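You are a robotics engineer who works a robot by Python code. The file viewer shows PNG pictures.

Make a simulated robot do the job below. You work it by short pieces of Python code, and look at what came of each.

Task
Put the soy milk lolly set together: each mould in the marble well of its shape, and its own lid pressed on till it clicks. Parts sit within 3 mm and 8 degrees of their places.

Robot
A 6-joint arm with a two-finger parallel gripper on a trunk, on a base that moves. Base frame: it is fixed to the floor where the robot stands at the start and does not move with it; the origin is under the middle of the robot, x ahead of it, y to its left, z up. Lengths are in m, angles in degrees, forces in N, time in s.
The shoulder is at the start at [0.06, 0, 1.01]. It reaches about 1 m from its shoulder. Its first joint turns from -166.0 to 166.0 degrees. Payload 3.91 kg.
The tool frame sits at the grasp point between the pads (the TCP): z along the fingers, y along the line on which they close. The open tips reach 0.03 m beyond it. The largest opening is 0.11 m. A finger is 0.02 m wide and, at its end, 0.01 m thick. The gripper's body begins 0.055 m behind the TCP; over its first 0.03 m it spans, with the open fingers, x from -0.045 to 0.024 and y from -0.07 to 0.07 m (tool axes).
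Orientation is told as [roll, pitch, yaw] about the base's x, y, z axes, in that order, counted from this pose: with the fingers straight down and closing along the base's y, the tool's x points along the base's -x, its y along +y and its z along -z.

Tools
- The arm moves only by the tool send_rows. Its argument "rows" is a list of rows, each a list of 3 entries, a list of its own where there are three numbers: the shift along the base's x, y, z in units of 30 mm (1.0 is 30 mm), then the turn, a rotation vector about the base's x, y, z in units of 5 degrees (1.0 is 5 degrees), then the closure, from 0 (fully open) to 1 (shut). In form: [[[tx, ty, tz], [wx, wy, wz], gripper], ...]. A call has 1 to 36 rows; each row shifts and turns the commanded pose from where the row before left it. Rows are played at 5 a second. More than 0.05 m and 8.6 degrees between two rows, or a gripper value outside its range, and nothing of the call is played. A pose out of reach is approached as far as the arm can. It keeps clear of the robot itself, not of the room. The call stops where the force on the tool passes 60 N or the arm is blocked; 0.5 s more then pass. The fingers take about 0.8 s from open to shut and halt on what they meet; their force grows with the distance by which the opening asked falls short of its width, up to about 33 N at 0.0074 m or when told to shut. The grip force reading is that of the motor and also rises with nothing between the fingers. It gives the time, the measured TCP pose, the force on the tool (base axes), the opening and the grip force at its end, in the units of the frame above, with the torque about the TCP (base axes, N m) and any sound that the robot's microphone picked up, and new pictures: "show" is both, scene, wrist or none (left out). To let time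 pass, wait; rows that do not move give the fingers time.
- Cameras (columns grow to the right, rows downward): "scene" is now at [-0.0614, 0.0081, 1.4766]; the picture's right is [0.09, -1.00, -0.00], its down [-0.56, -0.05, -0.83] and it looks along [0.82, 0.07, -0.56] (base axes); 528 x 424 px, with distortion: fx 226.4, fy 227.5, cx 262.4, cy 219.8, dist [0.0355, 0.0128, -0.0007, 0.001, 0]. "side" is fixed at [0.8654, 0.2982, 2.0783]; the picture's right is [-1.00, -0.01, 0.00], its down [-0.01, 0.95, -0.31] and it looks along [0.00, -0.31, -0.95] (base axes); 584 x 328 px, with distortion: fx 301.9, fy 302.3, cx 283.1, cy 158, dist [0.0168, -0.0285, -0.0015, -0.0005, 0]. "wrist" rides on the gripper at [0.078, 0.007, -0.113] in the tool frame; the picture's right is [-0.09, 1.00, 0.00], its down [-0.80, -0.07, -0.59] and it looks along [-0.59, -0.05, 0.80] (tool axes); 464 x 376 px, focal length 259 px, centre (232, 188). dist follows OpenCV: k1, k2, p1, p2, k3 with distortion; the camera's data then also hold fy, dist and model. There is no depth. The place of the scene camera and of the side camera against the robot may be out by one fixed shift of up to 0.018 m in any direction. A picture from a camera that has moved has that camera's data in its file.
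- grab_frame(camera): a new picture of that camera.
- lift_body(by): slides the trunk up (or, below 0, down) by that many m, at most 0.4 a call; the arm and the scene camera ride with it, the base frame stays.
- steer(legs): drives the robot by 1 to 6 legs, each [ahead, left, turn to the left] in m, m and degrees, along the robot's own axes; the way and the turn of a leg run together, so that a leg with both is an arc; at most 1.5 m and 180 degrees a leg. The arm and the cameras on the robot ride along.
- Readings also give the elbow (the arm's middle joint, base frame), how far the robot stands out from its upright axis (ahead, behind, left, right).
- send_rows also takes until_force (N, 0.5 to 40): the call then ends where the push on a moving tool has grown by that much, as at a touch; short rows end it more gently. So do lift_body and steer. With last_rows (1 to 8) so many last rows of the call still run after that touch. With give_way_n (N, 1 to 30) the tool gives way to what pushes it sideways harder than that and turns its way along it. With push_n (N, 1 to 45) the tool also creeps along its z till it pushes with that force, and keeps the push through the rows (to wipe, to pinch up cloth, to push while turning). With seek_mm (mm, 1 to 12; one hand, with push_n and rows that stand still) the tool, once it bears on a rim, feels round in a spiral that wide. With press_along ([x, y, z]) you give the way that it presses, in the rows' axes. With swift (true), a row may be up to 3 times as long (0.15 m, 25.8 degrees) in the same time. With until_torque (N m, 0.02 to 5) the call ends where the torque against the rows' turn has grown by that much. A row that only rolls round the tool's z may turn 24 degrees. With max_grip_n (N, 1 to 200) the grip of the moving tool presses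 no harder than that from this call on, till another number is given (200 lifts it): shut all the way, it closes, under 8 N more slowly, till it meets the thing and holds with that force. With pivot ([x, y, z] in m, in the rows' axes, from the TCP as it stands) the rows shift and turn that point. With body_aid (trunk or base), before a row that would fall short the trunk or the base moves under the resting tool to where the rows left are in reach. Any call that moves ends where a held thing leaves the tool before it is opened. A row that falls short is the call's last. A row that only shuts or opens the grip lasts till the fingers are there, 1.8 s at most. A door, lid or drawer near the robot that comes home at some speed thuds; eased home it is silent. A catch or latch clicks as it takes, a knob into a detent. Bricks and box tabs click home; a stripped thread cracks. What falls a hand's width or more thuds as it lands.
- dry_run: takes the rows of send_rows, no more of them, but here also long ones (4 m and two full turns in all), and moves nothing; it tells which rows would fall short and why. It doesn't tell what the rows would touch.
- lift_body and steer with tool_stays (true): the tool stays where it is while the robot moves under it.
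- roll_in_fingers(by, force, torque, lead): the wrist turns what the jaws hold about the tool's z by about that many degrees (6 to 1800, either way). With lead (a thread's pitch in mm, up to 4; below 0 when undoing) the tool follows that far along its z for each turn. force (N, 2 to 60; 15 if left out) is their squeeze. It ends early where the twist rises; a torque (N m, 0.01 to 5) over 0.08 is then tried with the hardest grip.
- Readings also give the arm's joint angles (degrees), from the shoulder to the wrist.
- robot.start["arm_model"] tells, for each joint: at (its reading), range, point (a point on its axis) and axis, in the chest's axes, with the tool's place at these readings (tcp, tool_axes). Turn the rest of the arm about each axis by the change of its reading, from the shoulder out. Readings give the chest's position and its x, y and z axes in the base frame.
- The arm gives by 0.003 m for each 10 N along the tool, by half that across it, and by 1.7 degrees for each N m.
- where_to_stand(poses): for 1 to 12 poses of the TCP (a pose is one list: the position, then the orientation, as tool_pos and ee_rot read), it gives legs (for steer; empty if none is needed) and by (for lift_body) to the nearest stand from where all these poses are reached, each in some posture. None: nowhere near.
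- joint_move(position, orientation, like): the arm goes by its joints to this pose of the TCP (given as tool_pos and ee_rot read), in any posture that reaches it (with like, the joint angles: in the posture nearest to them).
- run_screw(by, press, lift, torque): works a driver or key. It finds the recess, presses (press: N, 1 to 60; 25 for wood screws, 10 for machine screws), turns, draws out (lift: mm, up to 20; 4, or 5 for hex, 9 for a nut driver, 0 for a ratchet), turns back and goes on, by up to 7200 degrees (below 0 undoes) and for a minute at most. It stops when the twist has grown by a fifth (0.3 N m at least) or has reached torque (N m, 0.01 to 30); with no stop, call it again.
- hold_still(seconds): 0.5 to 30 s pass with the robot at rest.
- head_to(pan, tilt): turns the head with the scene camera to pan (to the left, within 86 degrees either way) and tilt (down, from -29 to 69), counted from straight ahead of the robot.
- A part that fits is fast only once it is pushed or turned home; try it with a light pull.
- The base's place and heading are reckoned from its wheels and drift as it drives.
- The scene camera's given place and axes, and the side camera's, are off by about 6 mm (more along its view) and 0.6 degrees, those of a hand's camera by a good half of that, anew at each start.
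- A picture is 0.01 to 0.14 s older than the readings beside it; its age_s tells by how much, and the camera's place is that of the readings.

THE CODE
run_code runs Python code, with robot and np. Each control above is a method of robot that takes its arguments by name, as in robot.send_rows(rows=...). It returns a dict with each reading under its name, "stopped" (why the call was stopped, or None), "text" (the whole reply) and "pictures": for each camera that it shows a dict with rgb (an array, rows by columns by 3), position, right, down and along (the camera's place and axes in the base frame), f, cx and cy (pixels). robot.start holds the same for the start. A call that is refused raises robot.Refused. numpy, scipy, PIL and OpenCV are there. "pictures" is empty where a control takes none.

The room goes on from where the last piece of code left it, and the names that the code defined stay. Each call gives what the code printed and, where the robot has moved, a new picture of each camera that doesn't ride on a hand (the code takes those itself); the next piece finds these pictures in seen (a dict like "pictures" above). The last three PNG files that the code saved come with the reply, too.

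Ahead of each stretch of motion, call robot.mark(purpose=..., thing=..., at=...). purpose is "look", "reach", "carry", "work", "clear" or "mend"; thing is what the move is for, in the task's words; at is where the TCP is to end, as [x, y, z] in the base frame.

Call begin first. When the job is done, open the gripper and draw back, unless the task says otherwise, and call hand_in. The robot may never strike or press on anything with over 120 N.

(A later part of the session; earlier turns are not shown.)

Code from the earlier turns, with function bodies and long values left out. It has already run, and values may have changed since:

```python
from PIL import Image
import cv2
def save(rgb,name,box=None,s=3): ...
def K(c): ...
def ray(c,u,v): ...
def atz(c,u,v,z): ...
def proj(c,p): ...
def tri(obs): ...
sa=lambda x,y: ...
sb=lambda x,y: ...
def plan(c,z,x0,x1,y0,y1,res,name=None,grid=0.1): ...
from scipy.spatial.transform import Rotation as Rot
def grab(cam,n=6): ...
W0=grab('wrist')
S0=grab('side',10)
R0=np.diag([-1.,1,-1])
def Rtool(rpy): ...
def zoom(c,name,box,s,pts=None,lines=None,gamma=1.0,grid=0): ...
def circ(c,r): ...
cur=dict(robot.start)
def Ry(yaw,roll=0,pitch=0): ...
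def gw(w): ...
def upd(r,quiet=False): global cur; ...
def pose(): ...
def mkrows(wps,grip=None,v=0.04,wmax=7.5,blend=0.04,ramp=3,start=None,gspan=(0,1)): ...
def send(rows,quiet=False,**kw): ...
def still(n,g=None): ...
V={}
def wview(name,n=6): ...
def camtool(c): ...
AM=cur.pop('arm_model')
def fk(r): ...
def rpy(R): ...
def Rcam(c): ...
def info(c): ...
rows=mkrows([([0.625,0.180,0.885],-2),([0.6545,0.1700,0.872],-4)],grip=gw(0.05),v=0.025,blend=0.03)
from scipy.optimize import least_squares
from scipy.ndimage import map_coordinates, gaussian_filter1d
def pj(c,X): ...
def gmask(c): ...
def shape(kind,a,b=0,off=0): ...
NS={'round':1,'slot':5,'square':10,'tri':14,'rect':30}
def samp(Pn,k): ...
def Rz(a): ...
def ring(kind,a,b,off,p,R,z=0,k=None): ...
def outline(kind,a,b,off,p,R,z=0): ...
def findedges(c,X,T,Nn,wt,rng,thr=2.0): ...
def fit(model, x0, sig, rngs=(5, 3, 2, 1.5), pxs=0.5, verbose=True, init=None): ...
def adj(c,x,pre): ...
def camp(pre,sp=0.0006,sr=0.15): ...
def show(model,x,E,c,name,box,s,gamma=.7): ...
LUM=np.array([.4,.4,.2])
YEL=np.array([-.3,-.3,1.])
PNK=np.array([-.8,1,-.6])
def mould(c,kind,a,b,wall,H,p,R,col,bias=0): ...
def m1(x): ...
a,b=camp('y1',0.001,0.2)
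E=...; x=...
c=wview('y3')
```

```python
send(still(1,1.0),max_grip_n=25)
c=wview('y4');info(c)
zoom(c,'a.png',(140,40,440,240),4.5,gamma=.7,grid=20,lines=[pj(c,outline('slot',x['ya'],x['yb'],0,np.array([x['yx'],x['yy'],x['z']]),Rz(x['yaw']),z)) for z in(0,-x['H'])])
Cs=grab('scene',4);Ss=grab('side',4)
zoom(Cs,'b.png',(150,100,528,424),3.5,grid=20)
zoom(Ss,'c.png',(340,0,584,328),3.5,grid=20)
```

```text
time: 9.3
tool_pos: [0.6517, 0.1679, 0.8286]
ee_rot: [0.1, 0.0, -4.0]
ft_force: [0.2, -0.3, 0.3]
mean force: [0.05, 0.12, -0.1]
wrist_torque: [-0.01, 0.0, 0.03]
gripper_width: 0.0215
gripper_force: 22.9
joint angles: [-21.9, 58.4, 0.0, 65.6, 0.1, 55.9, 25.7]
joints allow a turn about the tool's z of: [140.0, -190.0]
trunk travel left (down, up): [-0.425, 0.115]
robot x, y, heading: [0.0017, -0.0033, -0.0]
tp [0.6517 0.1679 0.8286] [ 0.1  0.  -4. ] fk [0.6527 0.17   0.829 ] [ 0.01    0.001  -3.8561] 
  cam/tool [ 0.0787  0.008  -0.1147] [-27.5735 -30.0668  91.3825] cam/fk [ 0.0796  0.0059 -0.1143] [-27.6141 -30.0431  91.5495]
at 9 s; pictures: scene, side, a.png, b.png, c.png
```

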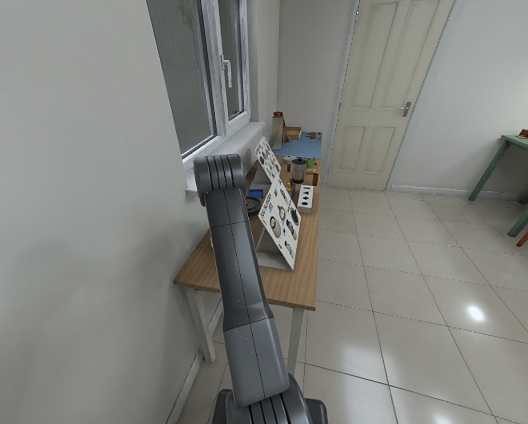

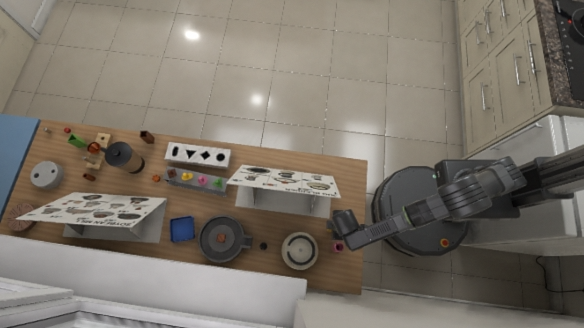

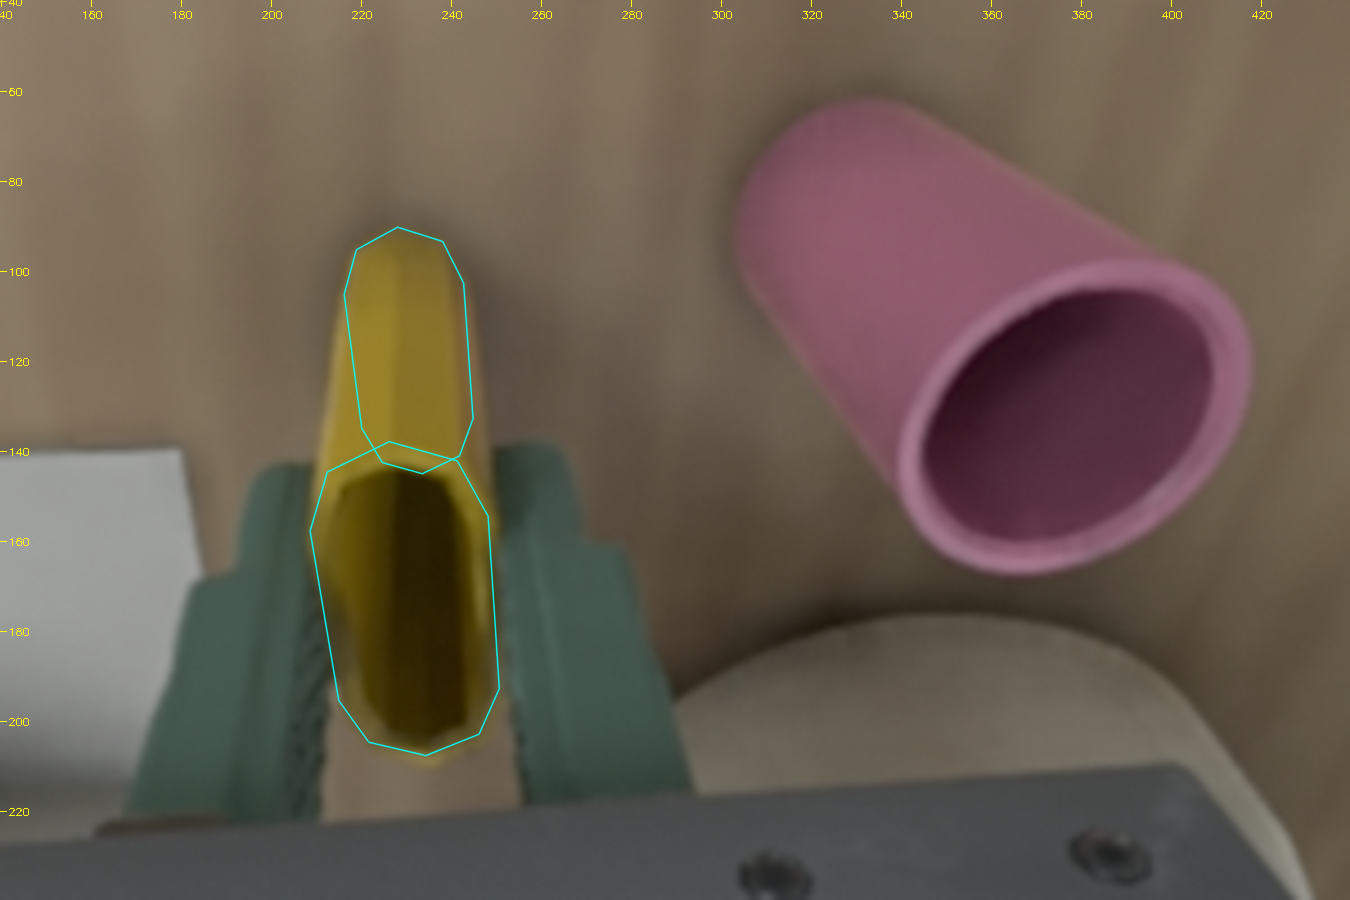

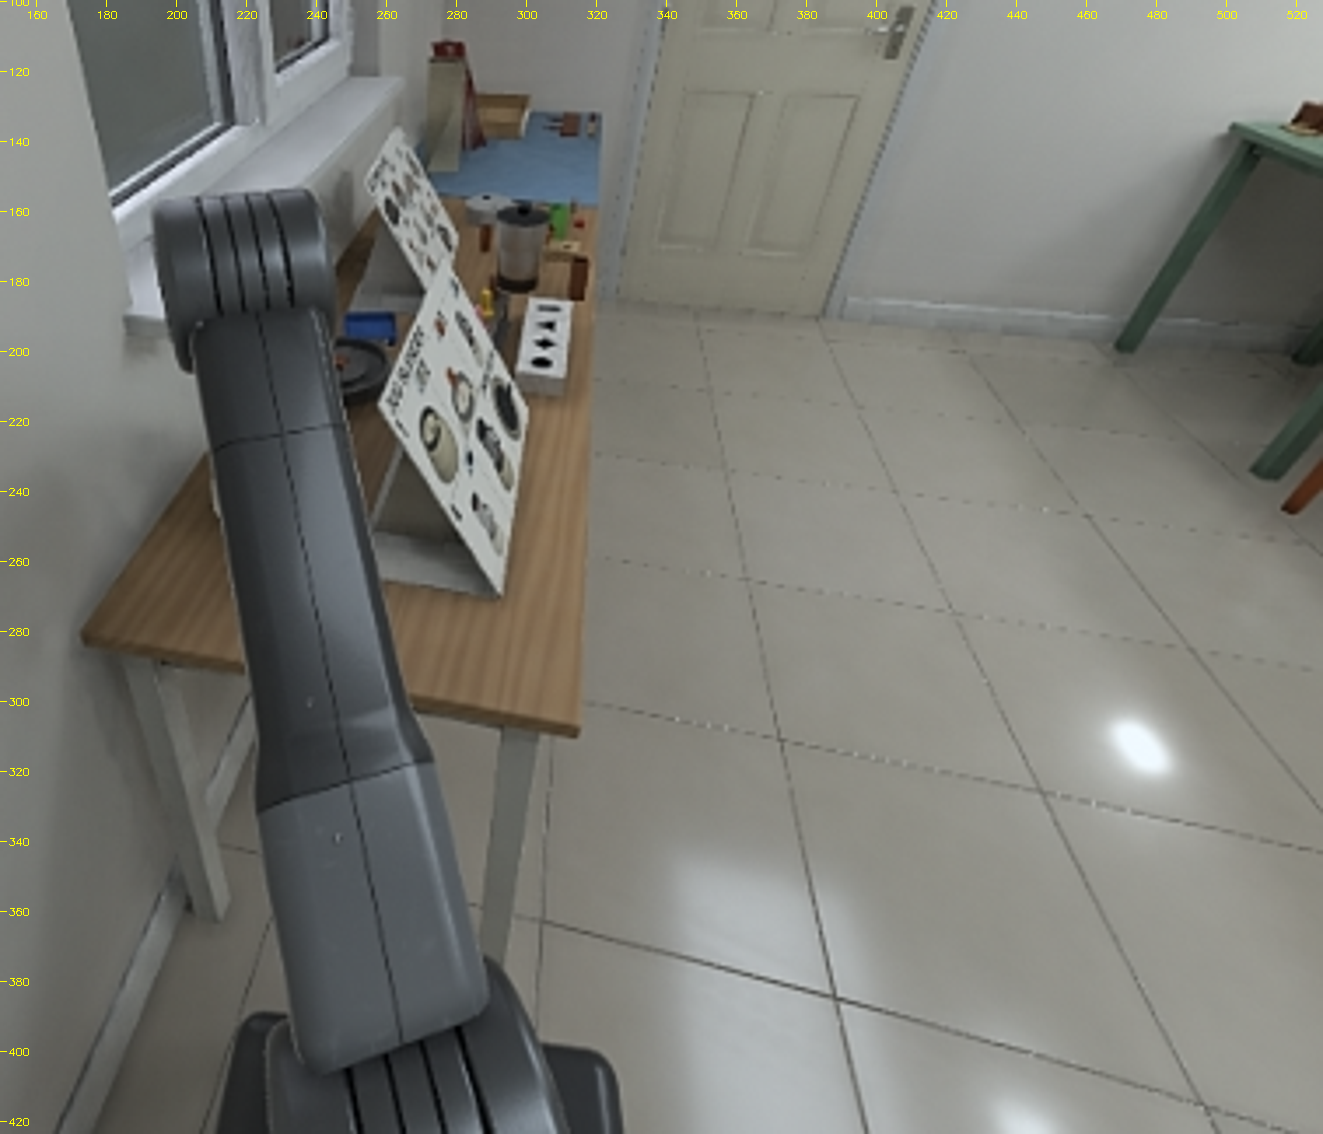

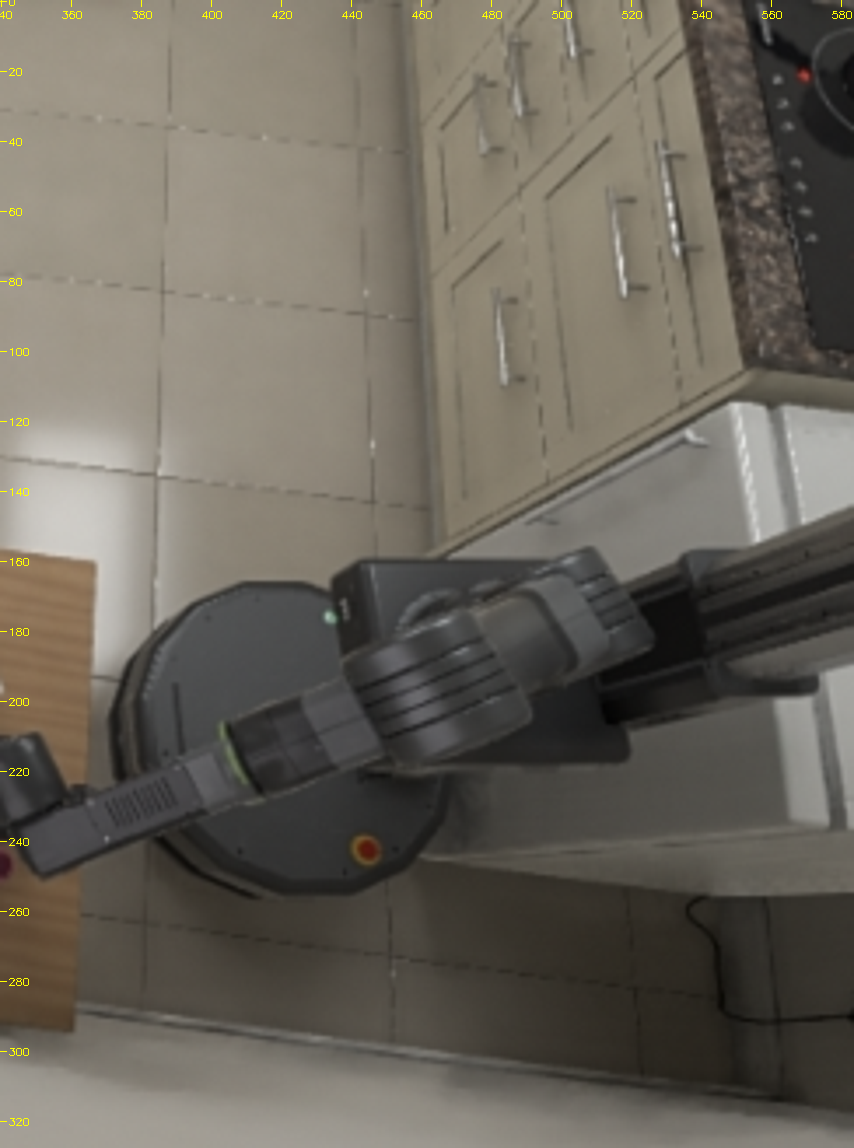

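```python
robot.mark(purpose='carry',thing='yellow oblong mould',at=[1.354,-0.173,0.835])
rows=mkrows([([0.6517,0.168,0.875],-4),([0.54,0.15,0.91],-3),([0.35,-0.506,0.96],0)],blend=[0.03,0.06])
print(len(rows),robot.dry_run(rows=rows)['text'])
send(rows)
c=wview('y5');info(c)
zoom(c,'a.png',(140,40,440,240),4.5,gamma=.7,grid=20)
```

```text
24 every row is in reach
time: 15.5
tool_pos: [0.3503, -0.5058, 0.959]
ee_rot: [0.1, -0.2, 0.3]
ft_force: [0.7, -0.4, -0.6]
wrist_torque: [-0.02, -0.02, 0.0]
gripper_width: 0.0214
gripper_force: 22.4
joint angles: [53.7, 44.5, 0.0, 68.2, 0.3, 67.2, -54.1]
joints allow a turn about the tool's z of: [220.0, -110.0]
trunk travel left (down, up): [-0.425, 0.115]
robot x, y, heading: [0.0017, -0.0033, -0.0]
tp [ 0.3503 -0.5058  0.959 ] [ 0.1 -0.2  0.3] fk [ 0.3517 -0.5051  0.9605] [ 0.1153 -0.2722  0.2829] 
  cam/tool [ 0.0779  0.0073 -0.1147] [-27.6003 -30.0759  91.6868] cam/fk [ 0.0791  0.0066 -0.1132] [-27.5328 -30.028   91.6776]
at 15 s; pictures: scene, side, a.png
```

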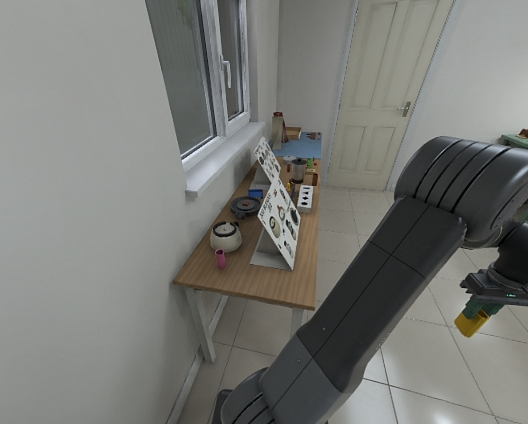

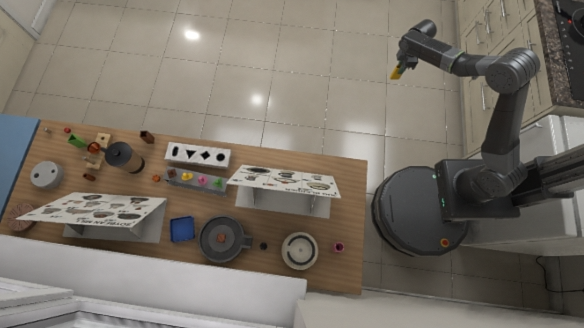

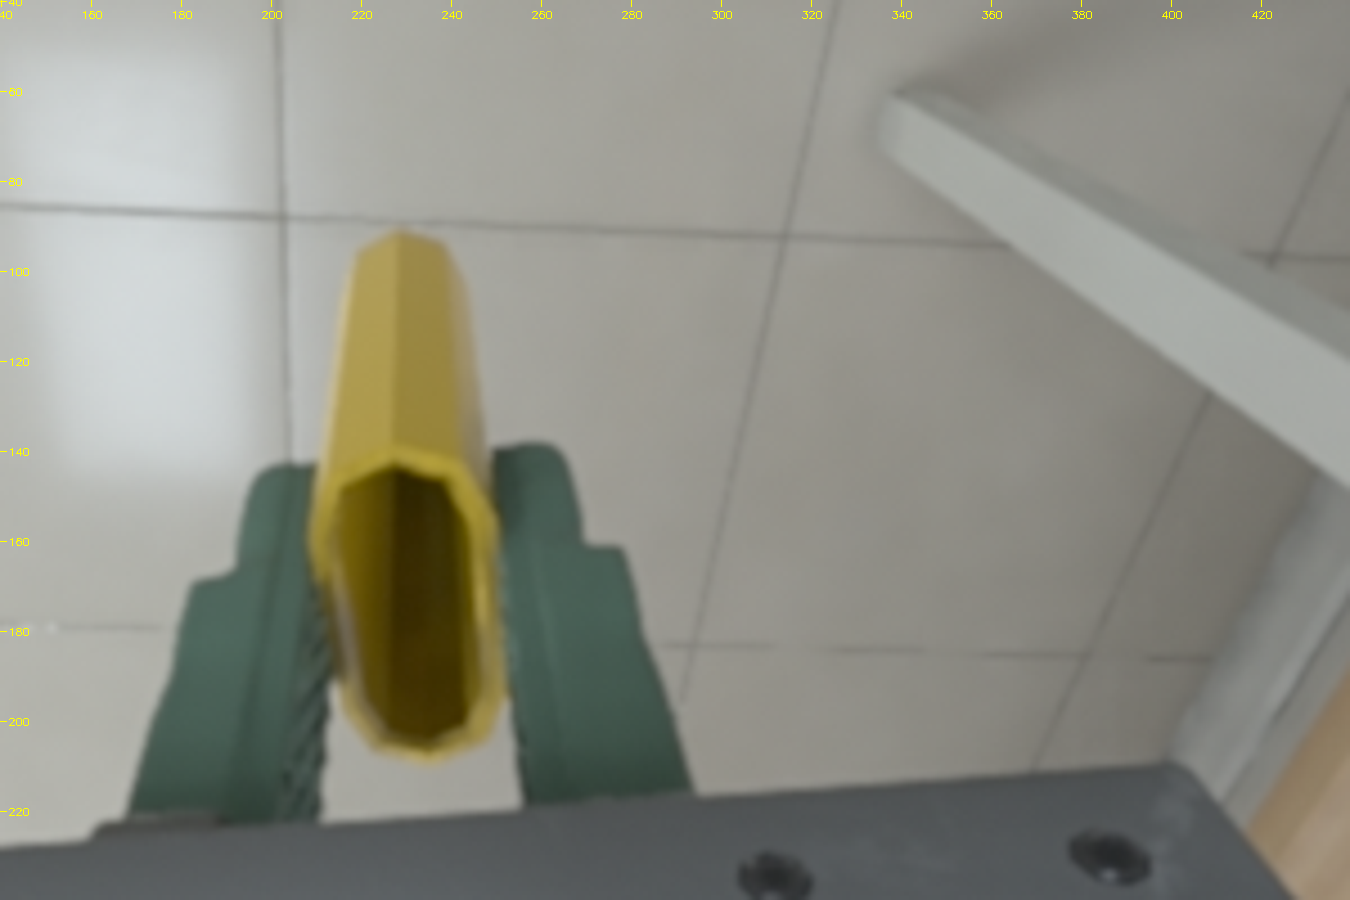

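```python
leg=atz(c,334,66,0);print(leg,0.688-np.linalg.norm(leg[:2]-[0.667,0.171]))
assert 0.688-np.linalg.norm(leg[:2]-[0.667,0.171])>0.325
r=upd(robot.steer(legs=[[0.997*np.cos(np.radians(-75.3)),0.997*np.sin(np.radians(-75.3)),83]]))
c=wview('y6');info(c)
zoom(c,'a.png',(0,0,464,240),3.3,gamma=.8,grid=20)
```

```text
[ 0.5206 -0.124   0.    ] 0.3586673839524159
time: 20.7
tool_pos: [1.3201, -0.2551, 0.9609]
ee_rot: [0.3, -0.2, 81.0]
ft_force: [-0.5, -0.8, 0.1]
wrist_torque: [0.02, 0.0, -0.01]
gripper_width: 0.0214
gripper_force: 22.1
joint angles: [53.6, 44.4, 0.0, 68.3, 0.2, 67.2, -54.1]
trunk travel left (down, up): [-0.425, 0.115]
robot x, y, heading: [0.7694, -0.5221, 80.5]
cut short: leg 1
tp [ 1.3201 -0.2551  0.9609] [ 0.3 -0.2 81. ] fk [ 1.3205 -0.257   0.9609] [ 0.0533 -0.2046 81.0871] 
  cam/tool [ 0.0768  0.0068 -0.1136] [-27.5299 -30.2207  91.4566] cam/fk [ 0.0749  0.0071 -0.1137] [-27.6945 -30.0536  91.622 ]
at 21 s; pictures: scene, side, a.png
```

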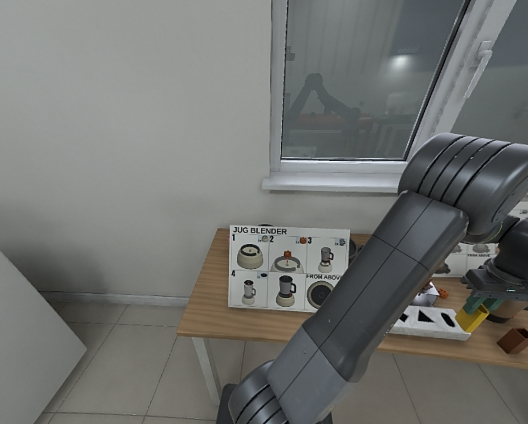

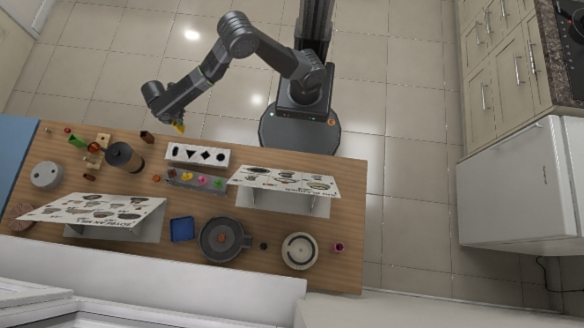

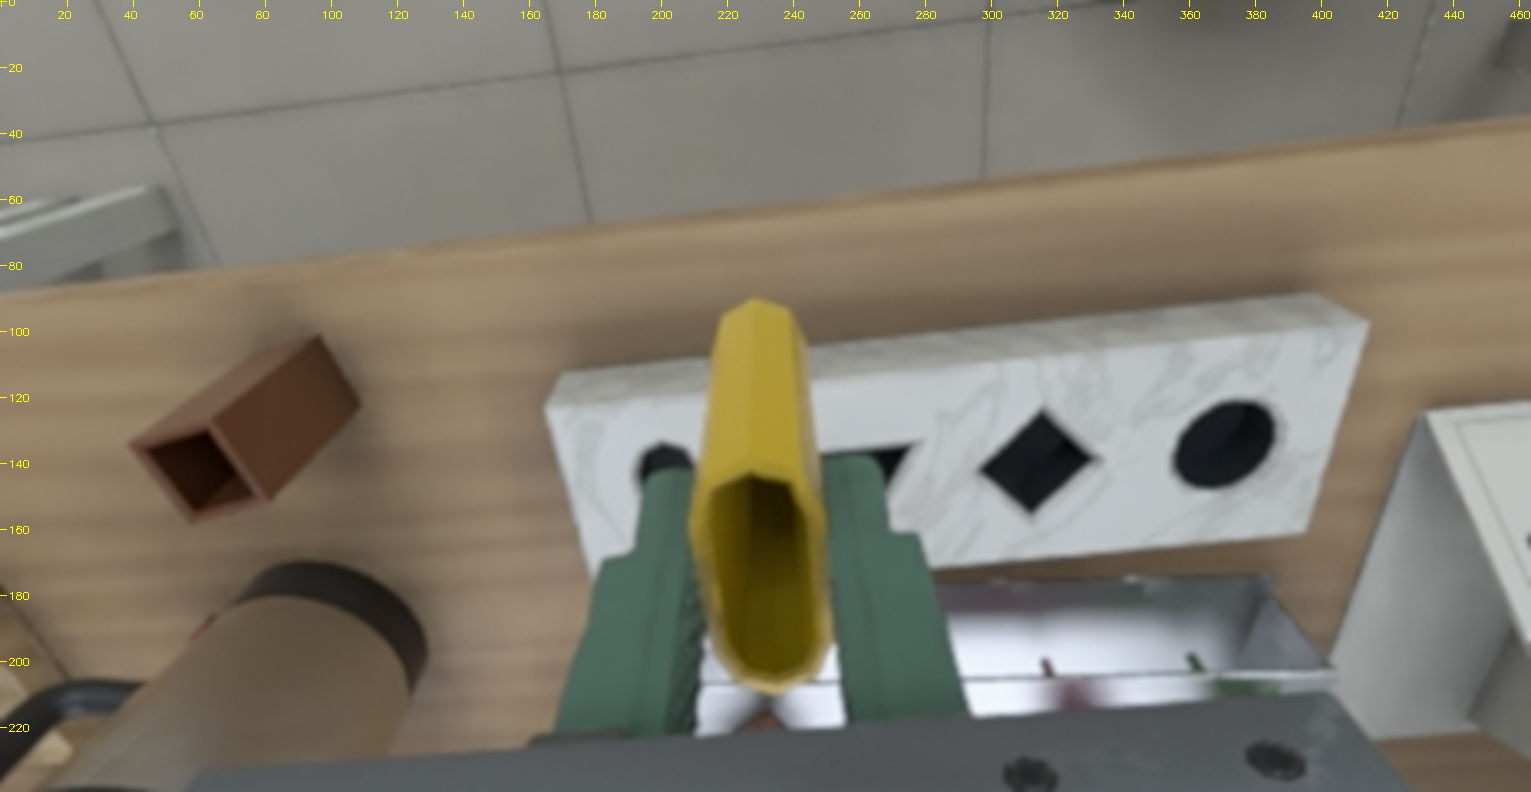

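```python
print({k:v for k,v in r.items() if k not in('pictures','text')})
S1=grab('side',8)
d=np.abs(S1['rgbf']*(S0['rgbf'][150:300,0:360].mean()/S1['rgbf'][150:300,0:360].mean())-S0['rgbf']).max(2)
save(np.clip(d*5,0,255).astype(np.uint8),'a.png',(0,90,400,310),3.5)
plan(c,0.782,1.05,1.60,-0.30,0.0,0.0004,'b.png',0.05);
```

```text
{'stopped': None, 'time': 20.7, 'tool_pos': [1.3201, -0.2551, 0.9609], 'ee_rot': [0.3, -0.2, 81.0], 'ft_force': [-0.5, -0.8, 0.1], 'wrist_torque': [0.02, 0.0, -0.01], 'gripper_width': 0.0214, 'gripper_force': 22.1, 'joint angles': [53.6, 44.4, 0.0, 68.3, 0.2, 67.2, -54.1], 'elbow': [1.0113, -0.3415, 1.3538], 'trunk travel left (down, up)': [-0.425, 0.115], 'robot x, y, heading': [0.7694, -0.5221, 80.5], 'stands out': [0.457, 0.28, 0.28, 0.562], 'chest position': [0.7677, -0.5217, 1.0091], 'chest axes': [[0.1622, 0.9868, -0.0006], [-0.9867, 0.1622, 0.0016], [0.0016, 0.0003, 1.0]], 'head pan, tilt': [5.1, 34.1], 'cut short': 'leg 1'}
at 21 s; pictures: a.png, b.png
```

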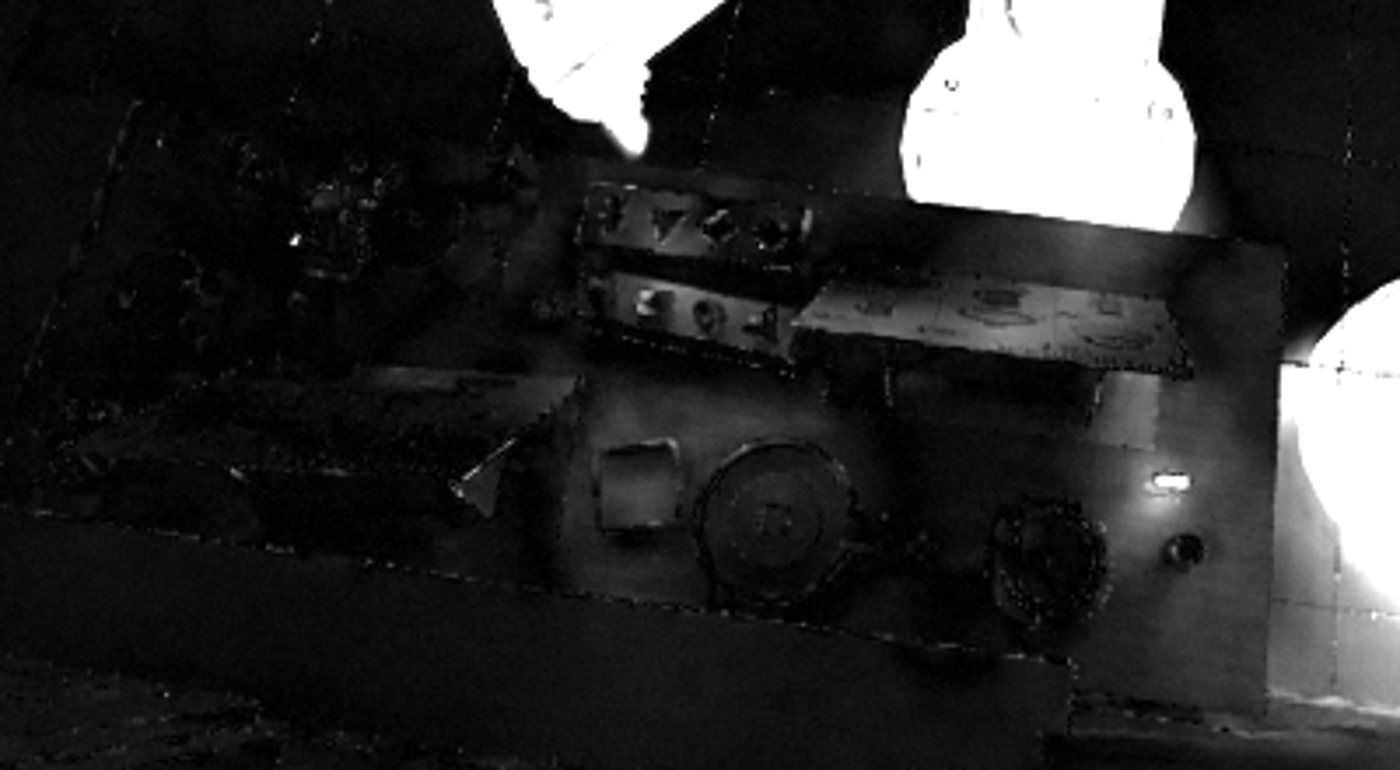

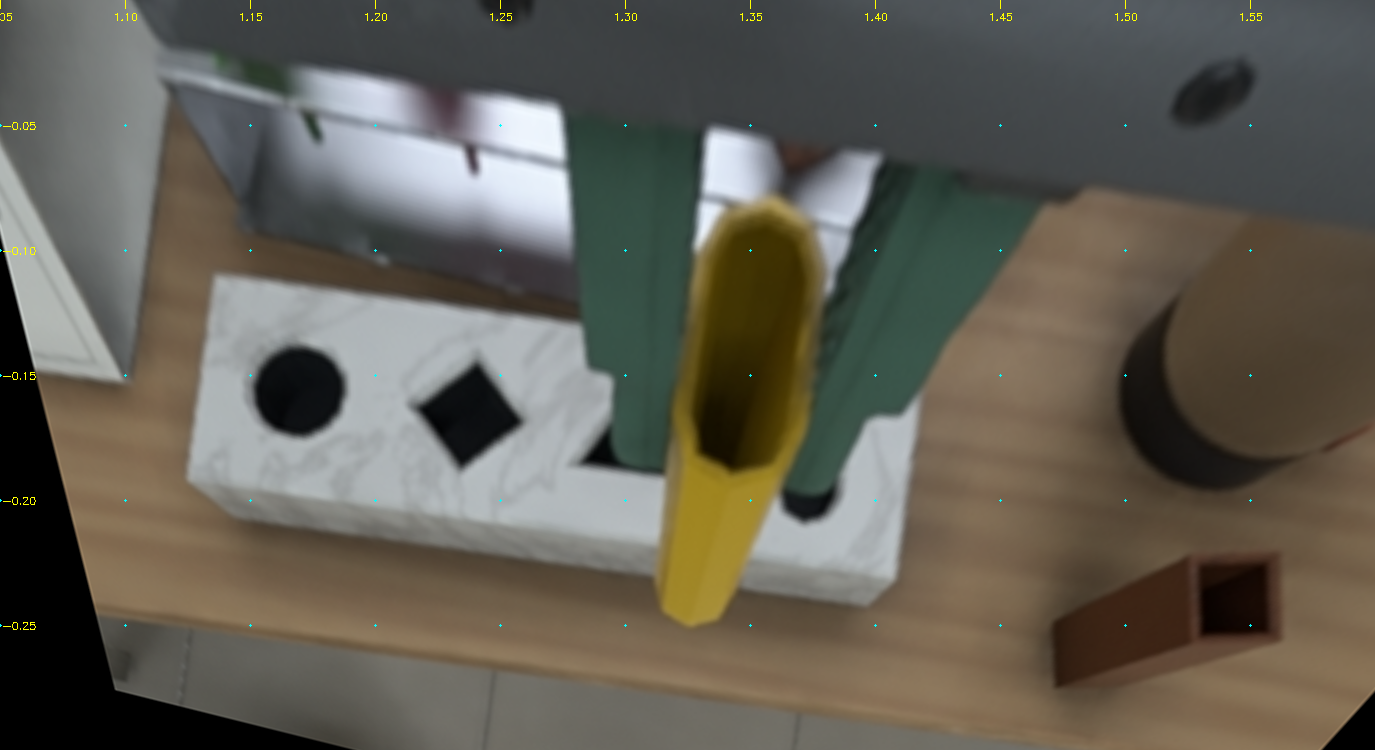

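```python
HEp=np.array([0.0783,0.0074,-0.1142]);HER=Rot.from_rotvec([-27.57,-30.1,91.55],degrees=True).as_matrix()
def vt(c):
    R=Rcam(c)@HER.T;return c['position']-R@HEp,R
for k in V: p,R=vt(V[k]);print(k,p,rpy(R))
def addmask(c,pts3,d=3):
    m=np.zeros((376,464),np.uint8);h=cv2.convexHull(np.round(pj(c,pts3)).astype(np.int32));cv2.fillConvexPoly(m,h,1)
    m=cv2.dilate(m,np.ones((2*d+1,2*d+1),np.uint8));d_=dict(c);d_['mask']=(c['mask'] if 'mask' in c else gmask(c))|(m>0);return d_
def held(c,x,pre='h'):
    p,R=vt(c);Ru=R@R0
    return p+Ru@[x[pre+'x'],x[pre+'y'],x[pre+'z']],Ru@Rot.from_euler('zyx',[x[pre+'yaw'],x[pre+'ry'],x[pre+'rx']],degrees=True).as_matrix()
def m2(x):
    o=[]
    for k in('y1','y2','y3'):
        c=adj(V[k],x,k)
        for kind,a,b,p,R,col in(('slot',x['ya'],x['yb'],np.array([x['yx'],x['yy'],x['z']]),Rz(x['yaw']),YEL),('round',x['pa'],0,np.array([x['px'],x['py'],x['z']]),np.eye(3),PNK)):
            o+=[(c,ring(kind,a,b,0,p,R),-LUM,'front',x['bias']),(c,ring(kind,a,b,0,p,R),col-LUM*.7,'back',x['b2']),(c,ring(kind,a,b,0,p,R,-x['H']),col,'front',x['b2'])]
    c=V['y5'];p,R=held(c,x);a,b=x['ya'],x['yb'];kind='slot'
    o+=[(c,ring(kind,a,b,0,p,R),-LUM,'front',x['bias']),(c,ring(kind,a,b,0,p,R),YEL,'back',x['b2']),(c,ring(kind,a,b,0,p,R,-x['H']),YEL,'front',x['b2'])]
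    return o
a1,b1=camp('y1');a2,b2=camp('y2')
xy,E=fit(m2,dict(ya=.0107,yb=.0126,H=.083,yx=.6522,yy=.1685,z=.824,yaw=-3.6,pa=.018,px=.6387,py=.2434,bias=0.3,b2=0,hx=0,hy=0,hz=-.004,hyaw=0,hrx=0,hry=0,**a1,**a2),dict(ya=.002,yb=.002,H=.01,yx=.01,yy=.01,z=.015,yaw=5,pa=.002,px=.01,py=.01,bias=.3,b2=.2,hx=.003,hy=.003,hz=.003,hyaw=2,hrx=.5,hry=.5,**b1,**b2),rngs=(3,2,1.5,1.5))
show(m2,xy,E,V['y5'],'a.png',(190,80,270,220),7)
WELL={'round':(-1.5,0),'square':(-.5,45),'tri':(.5,90),'slot':(1.5,90)}
def wellpose(x,kind):
    R=Rz(x['byaw']);return np.array([x['bx'],x['by'],x['bz']])+R@[WELL[kind][0]*x['pitch'],x.get('triy',0) if kind=='tri' else 0,0],R@Rz(WELL[kind][1])
BLU=np.array([.6,0,-1.2])
def block(c,x,kinds=('round','square','tri','slot'),bottom=True):
    p=np.array([x['bx'],x['by'],x['bz']]);R=Rz(x['byaw'])
    o=[(c,ring('rect',x['bl'],x['bw'],0,p,R),BLU,'back',x['bb'])]
    if bottom:o.append((c,ring('rect',x['bl'],x['bw'],0,p,R,-x['bh']),BLU,'front',x['bb']))
    for kind in kinds:
        o.append((c,ring(kind,x['w'+kind],x['wsb'],0,*wellpose(x,kind),-x['wd']),LUM,None,-x['wb']))
    return o
B0=dict(bx=1.272,by=-.171,bz=.782,byaw=-8.1,bl=.143,bw=.0415,bh=.042,pitch=.07,triy=0,wround=.0187,wsquare=.0153,wtri=.0125,wslot=.0115,wsb=.0126,wd=.001,wb=.4,bb=.1)
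BS=dict(bx=.01,by=.01,bz=.01,byaw=3,bl=.005,bw=.005,bh=.01,pitch=.002,triy=.005,wround=.002,wsquare=.002,wtri=.002,wslot=.001,wsb=.0005,wd=.002,wb=.3,bb=.2)
def hmask(c,x,kind,a,b,H):
    p,R=held(c,x);return addmask(c,np.r_[outline(kind,a,b,0,p,R),outline(kind,a,b,0,p,R,-H)])
V['y6m']=hmask(V['y6'],xy,'slot',xy['ya'],xy['yb'],xy['H'])
m3=lambda x:block(V['y6m'],x)
xb,E=fit(m3,B0,{**BS,'bz':.001})
show(m3,xb,E,V['y6m'],'b.png',(150,70,430,190),5)
print(wellpose(xb,'slot')[0])
```

```text
w0 [ 0.3369 -0.3534  0.9972] [ 0.0807  0.0159 -0.0003]
y1 [0.5994 0.1916 0.9272] [-0.1547 -0.1704 -0.1657]
y2 [0.6532 0.1694 0.8709] [-0.3295  0.148  -3.7542]
y3 [0.6513 0.1689 0.8291] [-0.2531  0.067  -3.7837]
y4 [0.6513 0.1687 0.8291] [ 0.069   0.0065 -3.8342]
y5 [ 0.3507 -0.5059  0.9594] [ 0.175  -0.1961  0.1833]
y6 [ 1.3211 -0.2537  0.9604] [ 0.1769 -0.2529 81.0458]
n 418 med|r| 0.16 rms 0.26 ya=0.0109(0.0001) yb=0.0129(0.0001) H=0.0832(0.0007) yx=0.6529(0.0005) yy=0.1688(0.0001) z=0.8241(0.0007) yaw=-4.3925(0.2157) pa=0.0184(0.0001) px=0.6392(0.0004) py=0.2443(0.0004) bias=0.6700(0.1492) b2=-0.0961(0.1281) hx=0.0022(0.0006) hy=-0.0000(0.0001) hz=-0.0052(0.0008) hyaw=0.5964(0.4143) hrx=-0.1620(0.1433) hry=0.0490(0.1587) y1dx=-0.0006(0.0004) y1dy=-0.0005(0.0004) y1dz=-0.0003(0.0005) y1rx=0.0867(0.0813) y1ry=0.3496(0.0821) y1rz=-0.0549(0.0960) y2dx=0.0003(0.0003) y2dy=-0.0001(0.0003) y2dz=-0.0002(0.0003) y2rx=0.2771(0.0755) y2ry=0.0578(0.0736) y2rz=-0.0124(0.0814)
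n 204 med|r| 0.07 rms 0.11 bx=1.2718(0.0001) by=-0.1703(0.0007) bz=0.7820(0.0010) byaw=-7.9929(0.0926) bl=0.1431(0.0006) bw=0.0419(0.0006) bh=0.0354(0.0025) pitch=0.0692(0.0003) triy=0.0000(0.0004) wround=0.0185(0.0003) wsquare=0.0158(0.0003) wtri=0.0137(0.0004) wslot=0.0118(0.0005) wsb=0.0127(0.0004) wd=0.0009(0.0008) wb=0.3846(0.2363) bb=0.1132(0.1984)
[ 1.3746 -0.1847  0.782 ]
at 21 s; pictures: a.png, b.png
```

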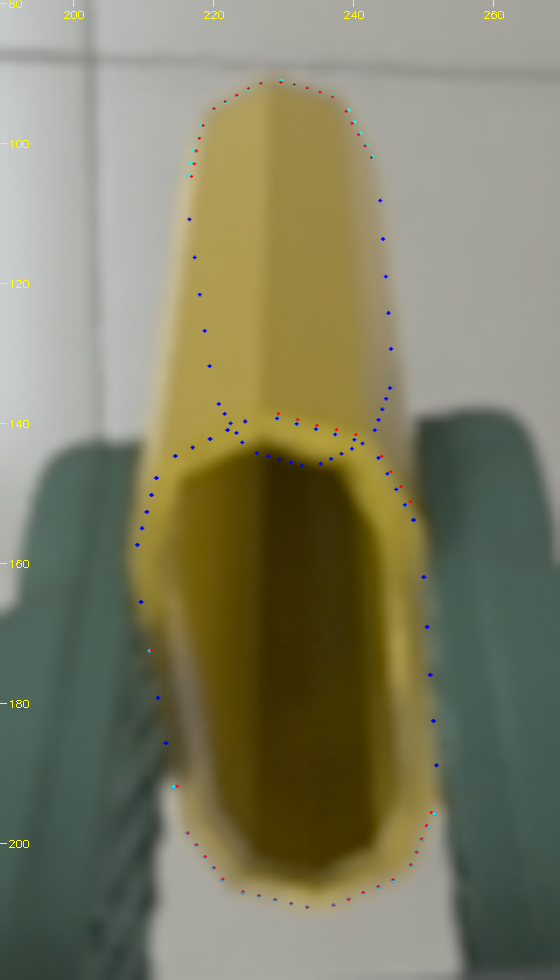

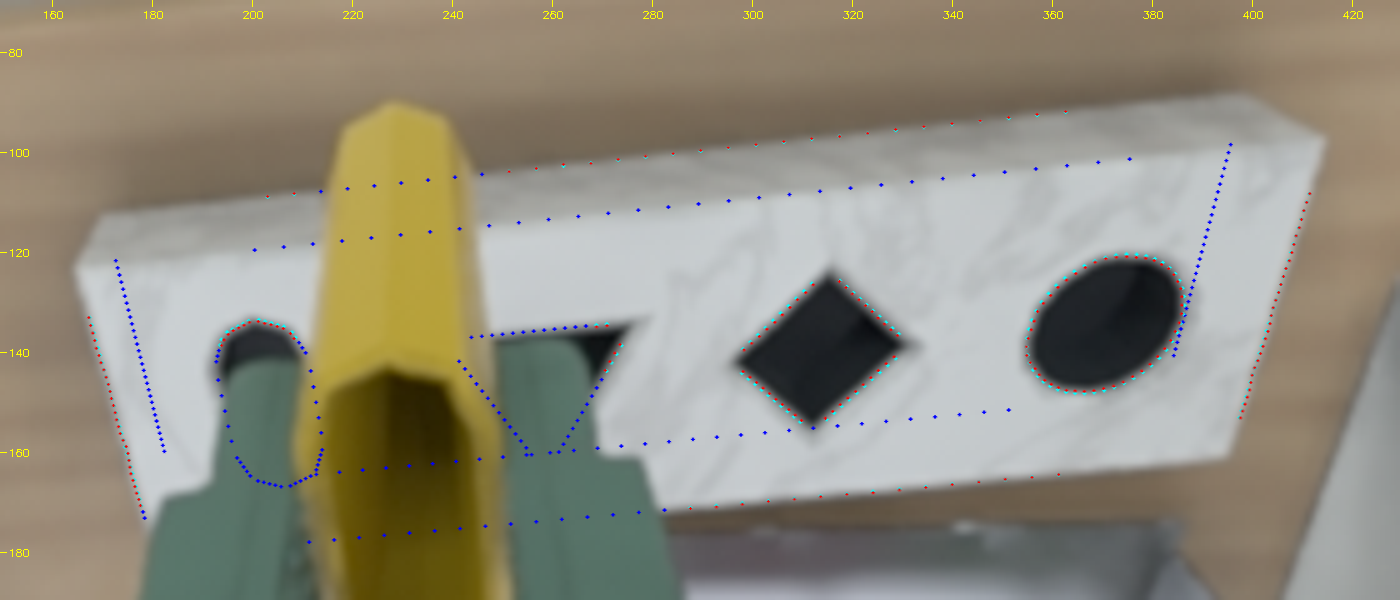

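```python
def toolfor(x,p,R,pre='h'):
    # tool pose that puts the held thing's frame at (p,R)
    Ru=R@Rot.from_euler('zyx',[x[pre+'yaw'],x[pre+'ry'],x[pre+'rx']],degrees=True).as_matrix().T
    return np.array(p)-Ru@[x[pre+'x'],x[pre+'y'],x[pre+'z']],Ru@R0
robot.mark(purpose='carry',thing='yellow oblong mould',at=[1.375,-0.186,0.835])
hy={**xy,'hyaw':0.2}
tp,tR=toolfor(hy,[1.3752,-0.184,0.78+0.083+0.025],Rz(82))
send(mkrows([(tp+[-.005,-.008,.025],tR),(tp,tR)],start=vt(c),v=0.025,blend=0.03))
c=wview('y7');print(tp,rpy(tR),vt(c)[0],rpy(vt(c)[1]))
V['y7m']=hmask(c,xy,'slot',xy['ya'],xy['yb'],xy['H'])
m3=lambda x:block(adj(V['y6m'],x,'a'),x)+block(V['y7m'],x)
a1,b1=camp('a')
xb,E=fit(m3,{**B0,**a1},{**BS,**b1},init=xb)
show(m3,xb,E,V['y7m'],'b.png',(150,20,464,170),4.8)
print(wellpose(xb,'slot')[0]);p,R=held(c,xy);print(p+R@[0,0,-xy['H']],rpy(R@R0))
zoom(c,'a.png',(0,0,464,240),3.3,gamma=.8,grid=20);
```

```text
time: 22.7
tool_pos: [1.3751, -0.1878, 0.8925]
ee_rot: [0.3, 0.0, 81.5]
ft_force: [0.0, 0.3, -1.5]
wrist_torque: [-0.03, 0.04, 0.05]
gripper_width: 0.0214
gripper_force: 22.3
joint angles: [50.6, 58.1, 0.0, 53.6, 0.2, 68.3, -51.5]
joints allow a turn about the tool's z of: [220.0, -120.0]
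trunk travel left (down, up): [-0.425, 0.115]
robot x, y, heading: [0.7693, -0.5221, 80.5]
[ 1.3749 -0.1862  0.8932] [ 0.162 -0.049 81.8  ] [ 1.3747 -0.1884  0.8924] [ 0.2111 -0.1677 81.5062]
n 404 med|r| 0.09 rms 0.22 bx=1.2727(0.0005) by=-0.1731(0.0006) bz=0.7831(0.0016) byaw=-8.0082(0.0535) bl=0.1418(0.0010) bw=0.0408(0.0004) bh=0.0384(0.0014) pitch=0.0687(0.0004) triy=0.0000(0.0001) wround=0.0186(0.0002) wsquare=0.0159(0.0002) wtri=0.0139(0.0002) wslot=0.0118(0.0003) wsb=0.0134(0.0004) wd=0.0014(0.0004) wb=0.5400(0.1405) bb=0.2054(0.1837) adx=0.0004(0.0005) ady=-0.0007(0.0005) adz=-0.0005(0.0005) arx=-0.2665(0.0855) ary=0.0223(0.0804) arz=-0.1358(0.0727)
[ 1.3748 -0.1874  0.7831]
[ 1.375  -0.186   0.8041] [ 0.0479 -0.1192 82.1027]
at 23 s; pictures: scene, side, b.png, a.png
```

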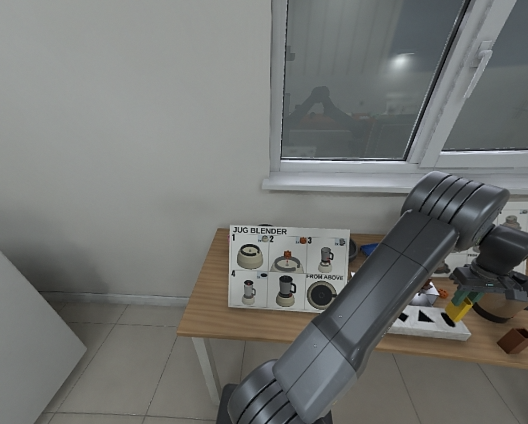

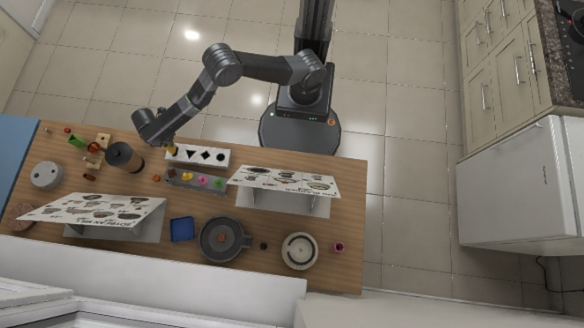

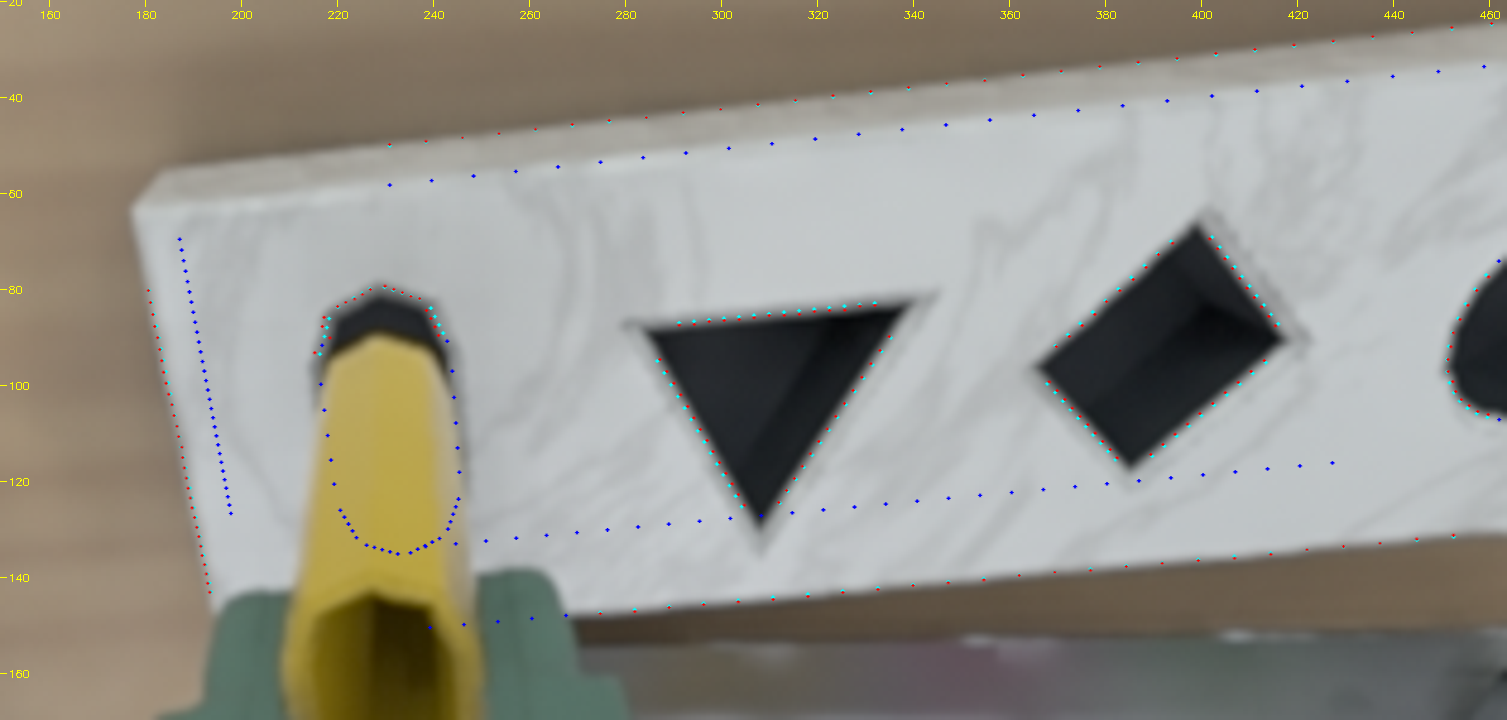

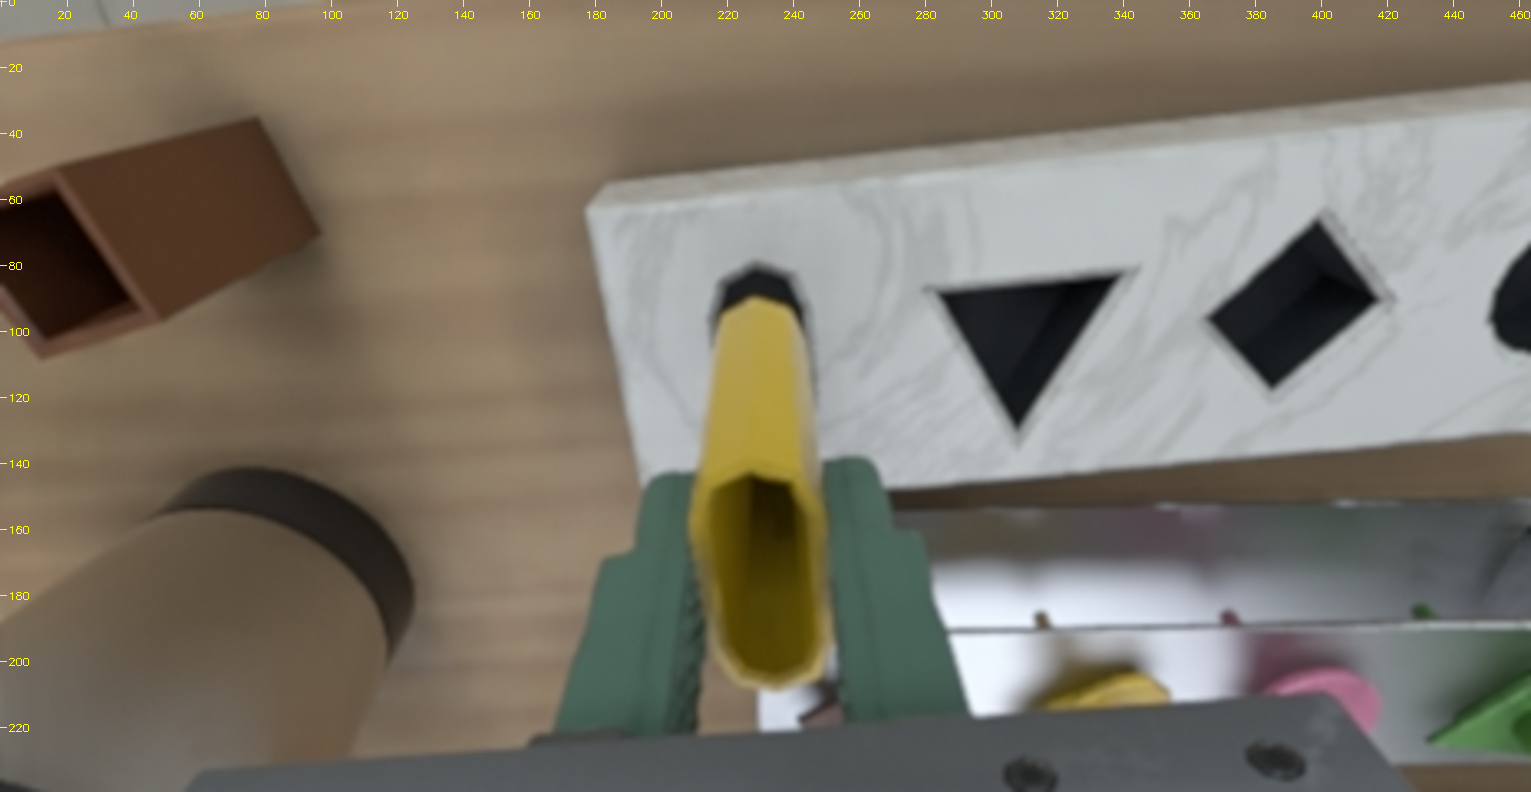

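```python
def rel(d,dyaw=0,v=0.012,ramp=1.5,grip=None,**kw):
    p,R=pose();return mkrows([(p+np.array(d),Rz(dyaw)@R)],v=v,ramp=ramp,grip=grip,**kw)
send(rel([-0.0001,-0.0009,-0.017]))
c=wview('y8');print(vt(c)[0],rpy(vt(c)[1]))
V['y8m']=hmask(c,xy,'slot',xy['ya'],xy['yb'],xy['H'])
m3=lambda x:block(adj(V['y6m'],x,'a'),x)+block(adj(V['y7m'],x,'c'),x)+block(V['y8m'],x)
a1,b1=camp('a');a2,b2=camp('c')
xb,E=fit(m3,{**B0,**a1,**a2},{**BS,**b1,**b2},init=xb)
print(wellpose(xb,'slot')[0]);p,R=held(c,xy);print(p+R@[0,0,-xy['H']],rpy(R@R0))
zoom(c,'a.png',(190,70,270,150),10,gamma=1,grid=20);
```

```text
time: 23.5
tool_pos: [1.3755, -0.1877, 0.8759]
ee_rot: [0.3, 0.0, 81.5]
ft_force: [-0.1, 0.4, -0.6]
wrist_torque: [-0.05, 0.01, -0.02]
gripper_width: 0.0214
gripper_force: 22.5
joint angles: [50.6, 59.4, 0.0, 54.2, 0.2, 66.5, -51.5]
joints allow a turn about the tool's z of: [220.0, -120.0]
trunk travel left (down, up): [-0.425, 0.115]
robot x, y, heading: [0.7693, -0.5221, 80.5]
[ 1.3761 -0.1868  0.876 ] [ 0.1896 -0.1831 81.4863]
n 574 med|r| 0.09 rms 0.17 bx=1.2731(0.0005) by=-0.1699(0.0006) bz=0.7818(0.0013) byaw=-7.9733(0.0506) bl=0.1431(0.0009) bw=0.0411(0.0003) bh=0.0383(0.0014) pitch=0.0692(0.0004) triy=-0.0001(0.0001) wround=0.0187(0.0002) wsquare=0.0159(0.0002) wtri=0.0139(0.0001) wslot=0.0138(0.0003) wsb=0.0122(0.0003) wd=0.0013(0.0004) wb=0.4586(0.1294) bb=0.2372(0.1824) adx=0.0007(0.0005) ady=-0.0003(0.0005) adz=0.0001(0.0005) arx=-0.0249(0.0835) ary=-0.0236(0.0797) arz=-0.1853(0.0752) cdx=0.0009(0.0004) cdy=0.0013(0.0004) cdz=0.0004(0.0003) crx=0.2384(0.0911) cry=-0.0474(0.0829) crz=-0.0153(0.0569)
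[ 1.376  -0.1843  0.7818]
[ 1.3764 -0.1844  0.7877] [ 0.0261 -0.1344 82.0827]
at 24 s; pictures: scene, side, a.png
```

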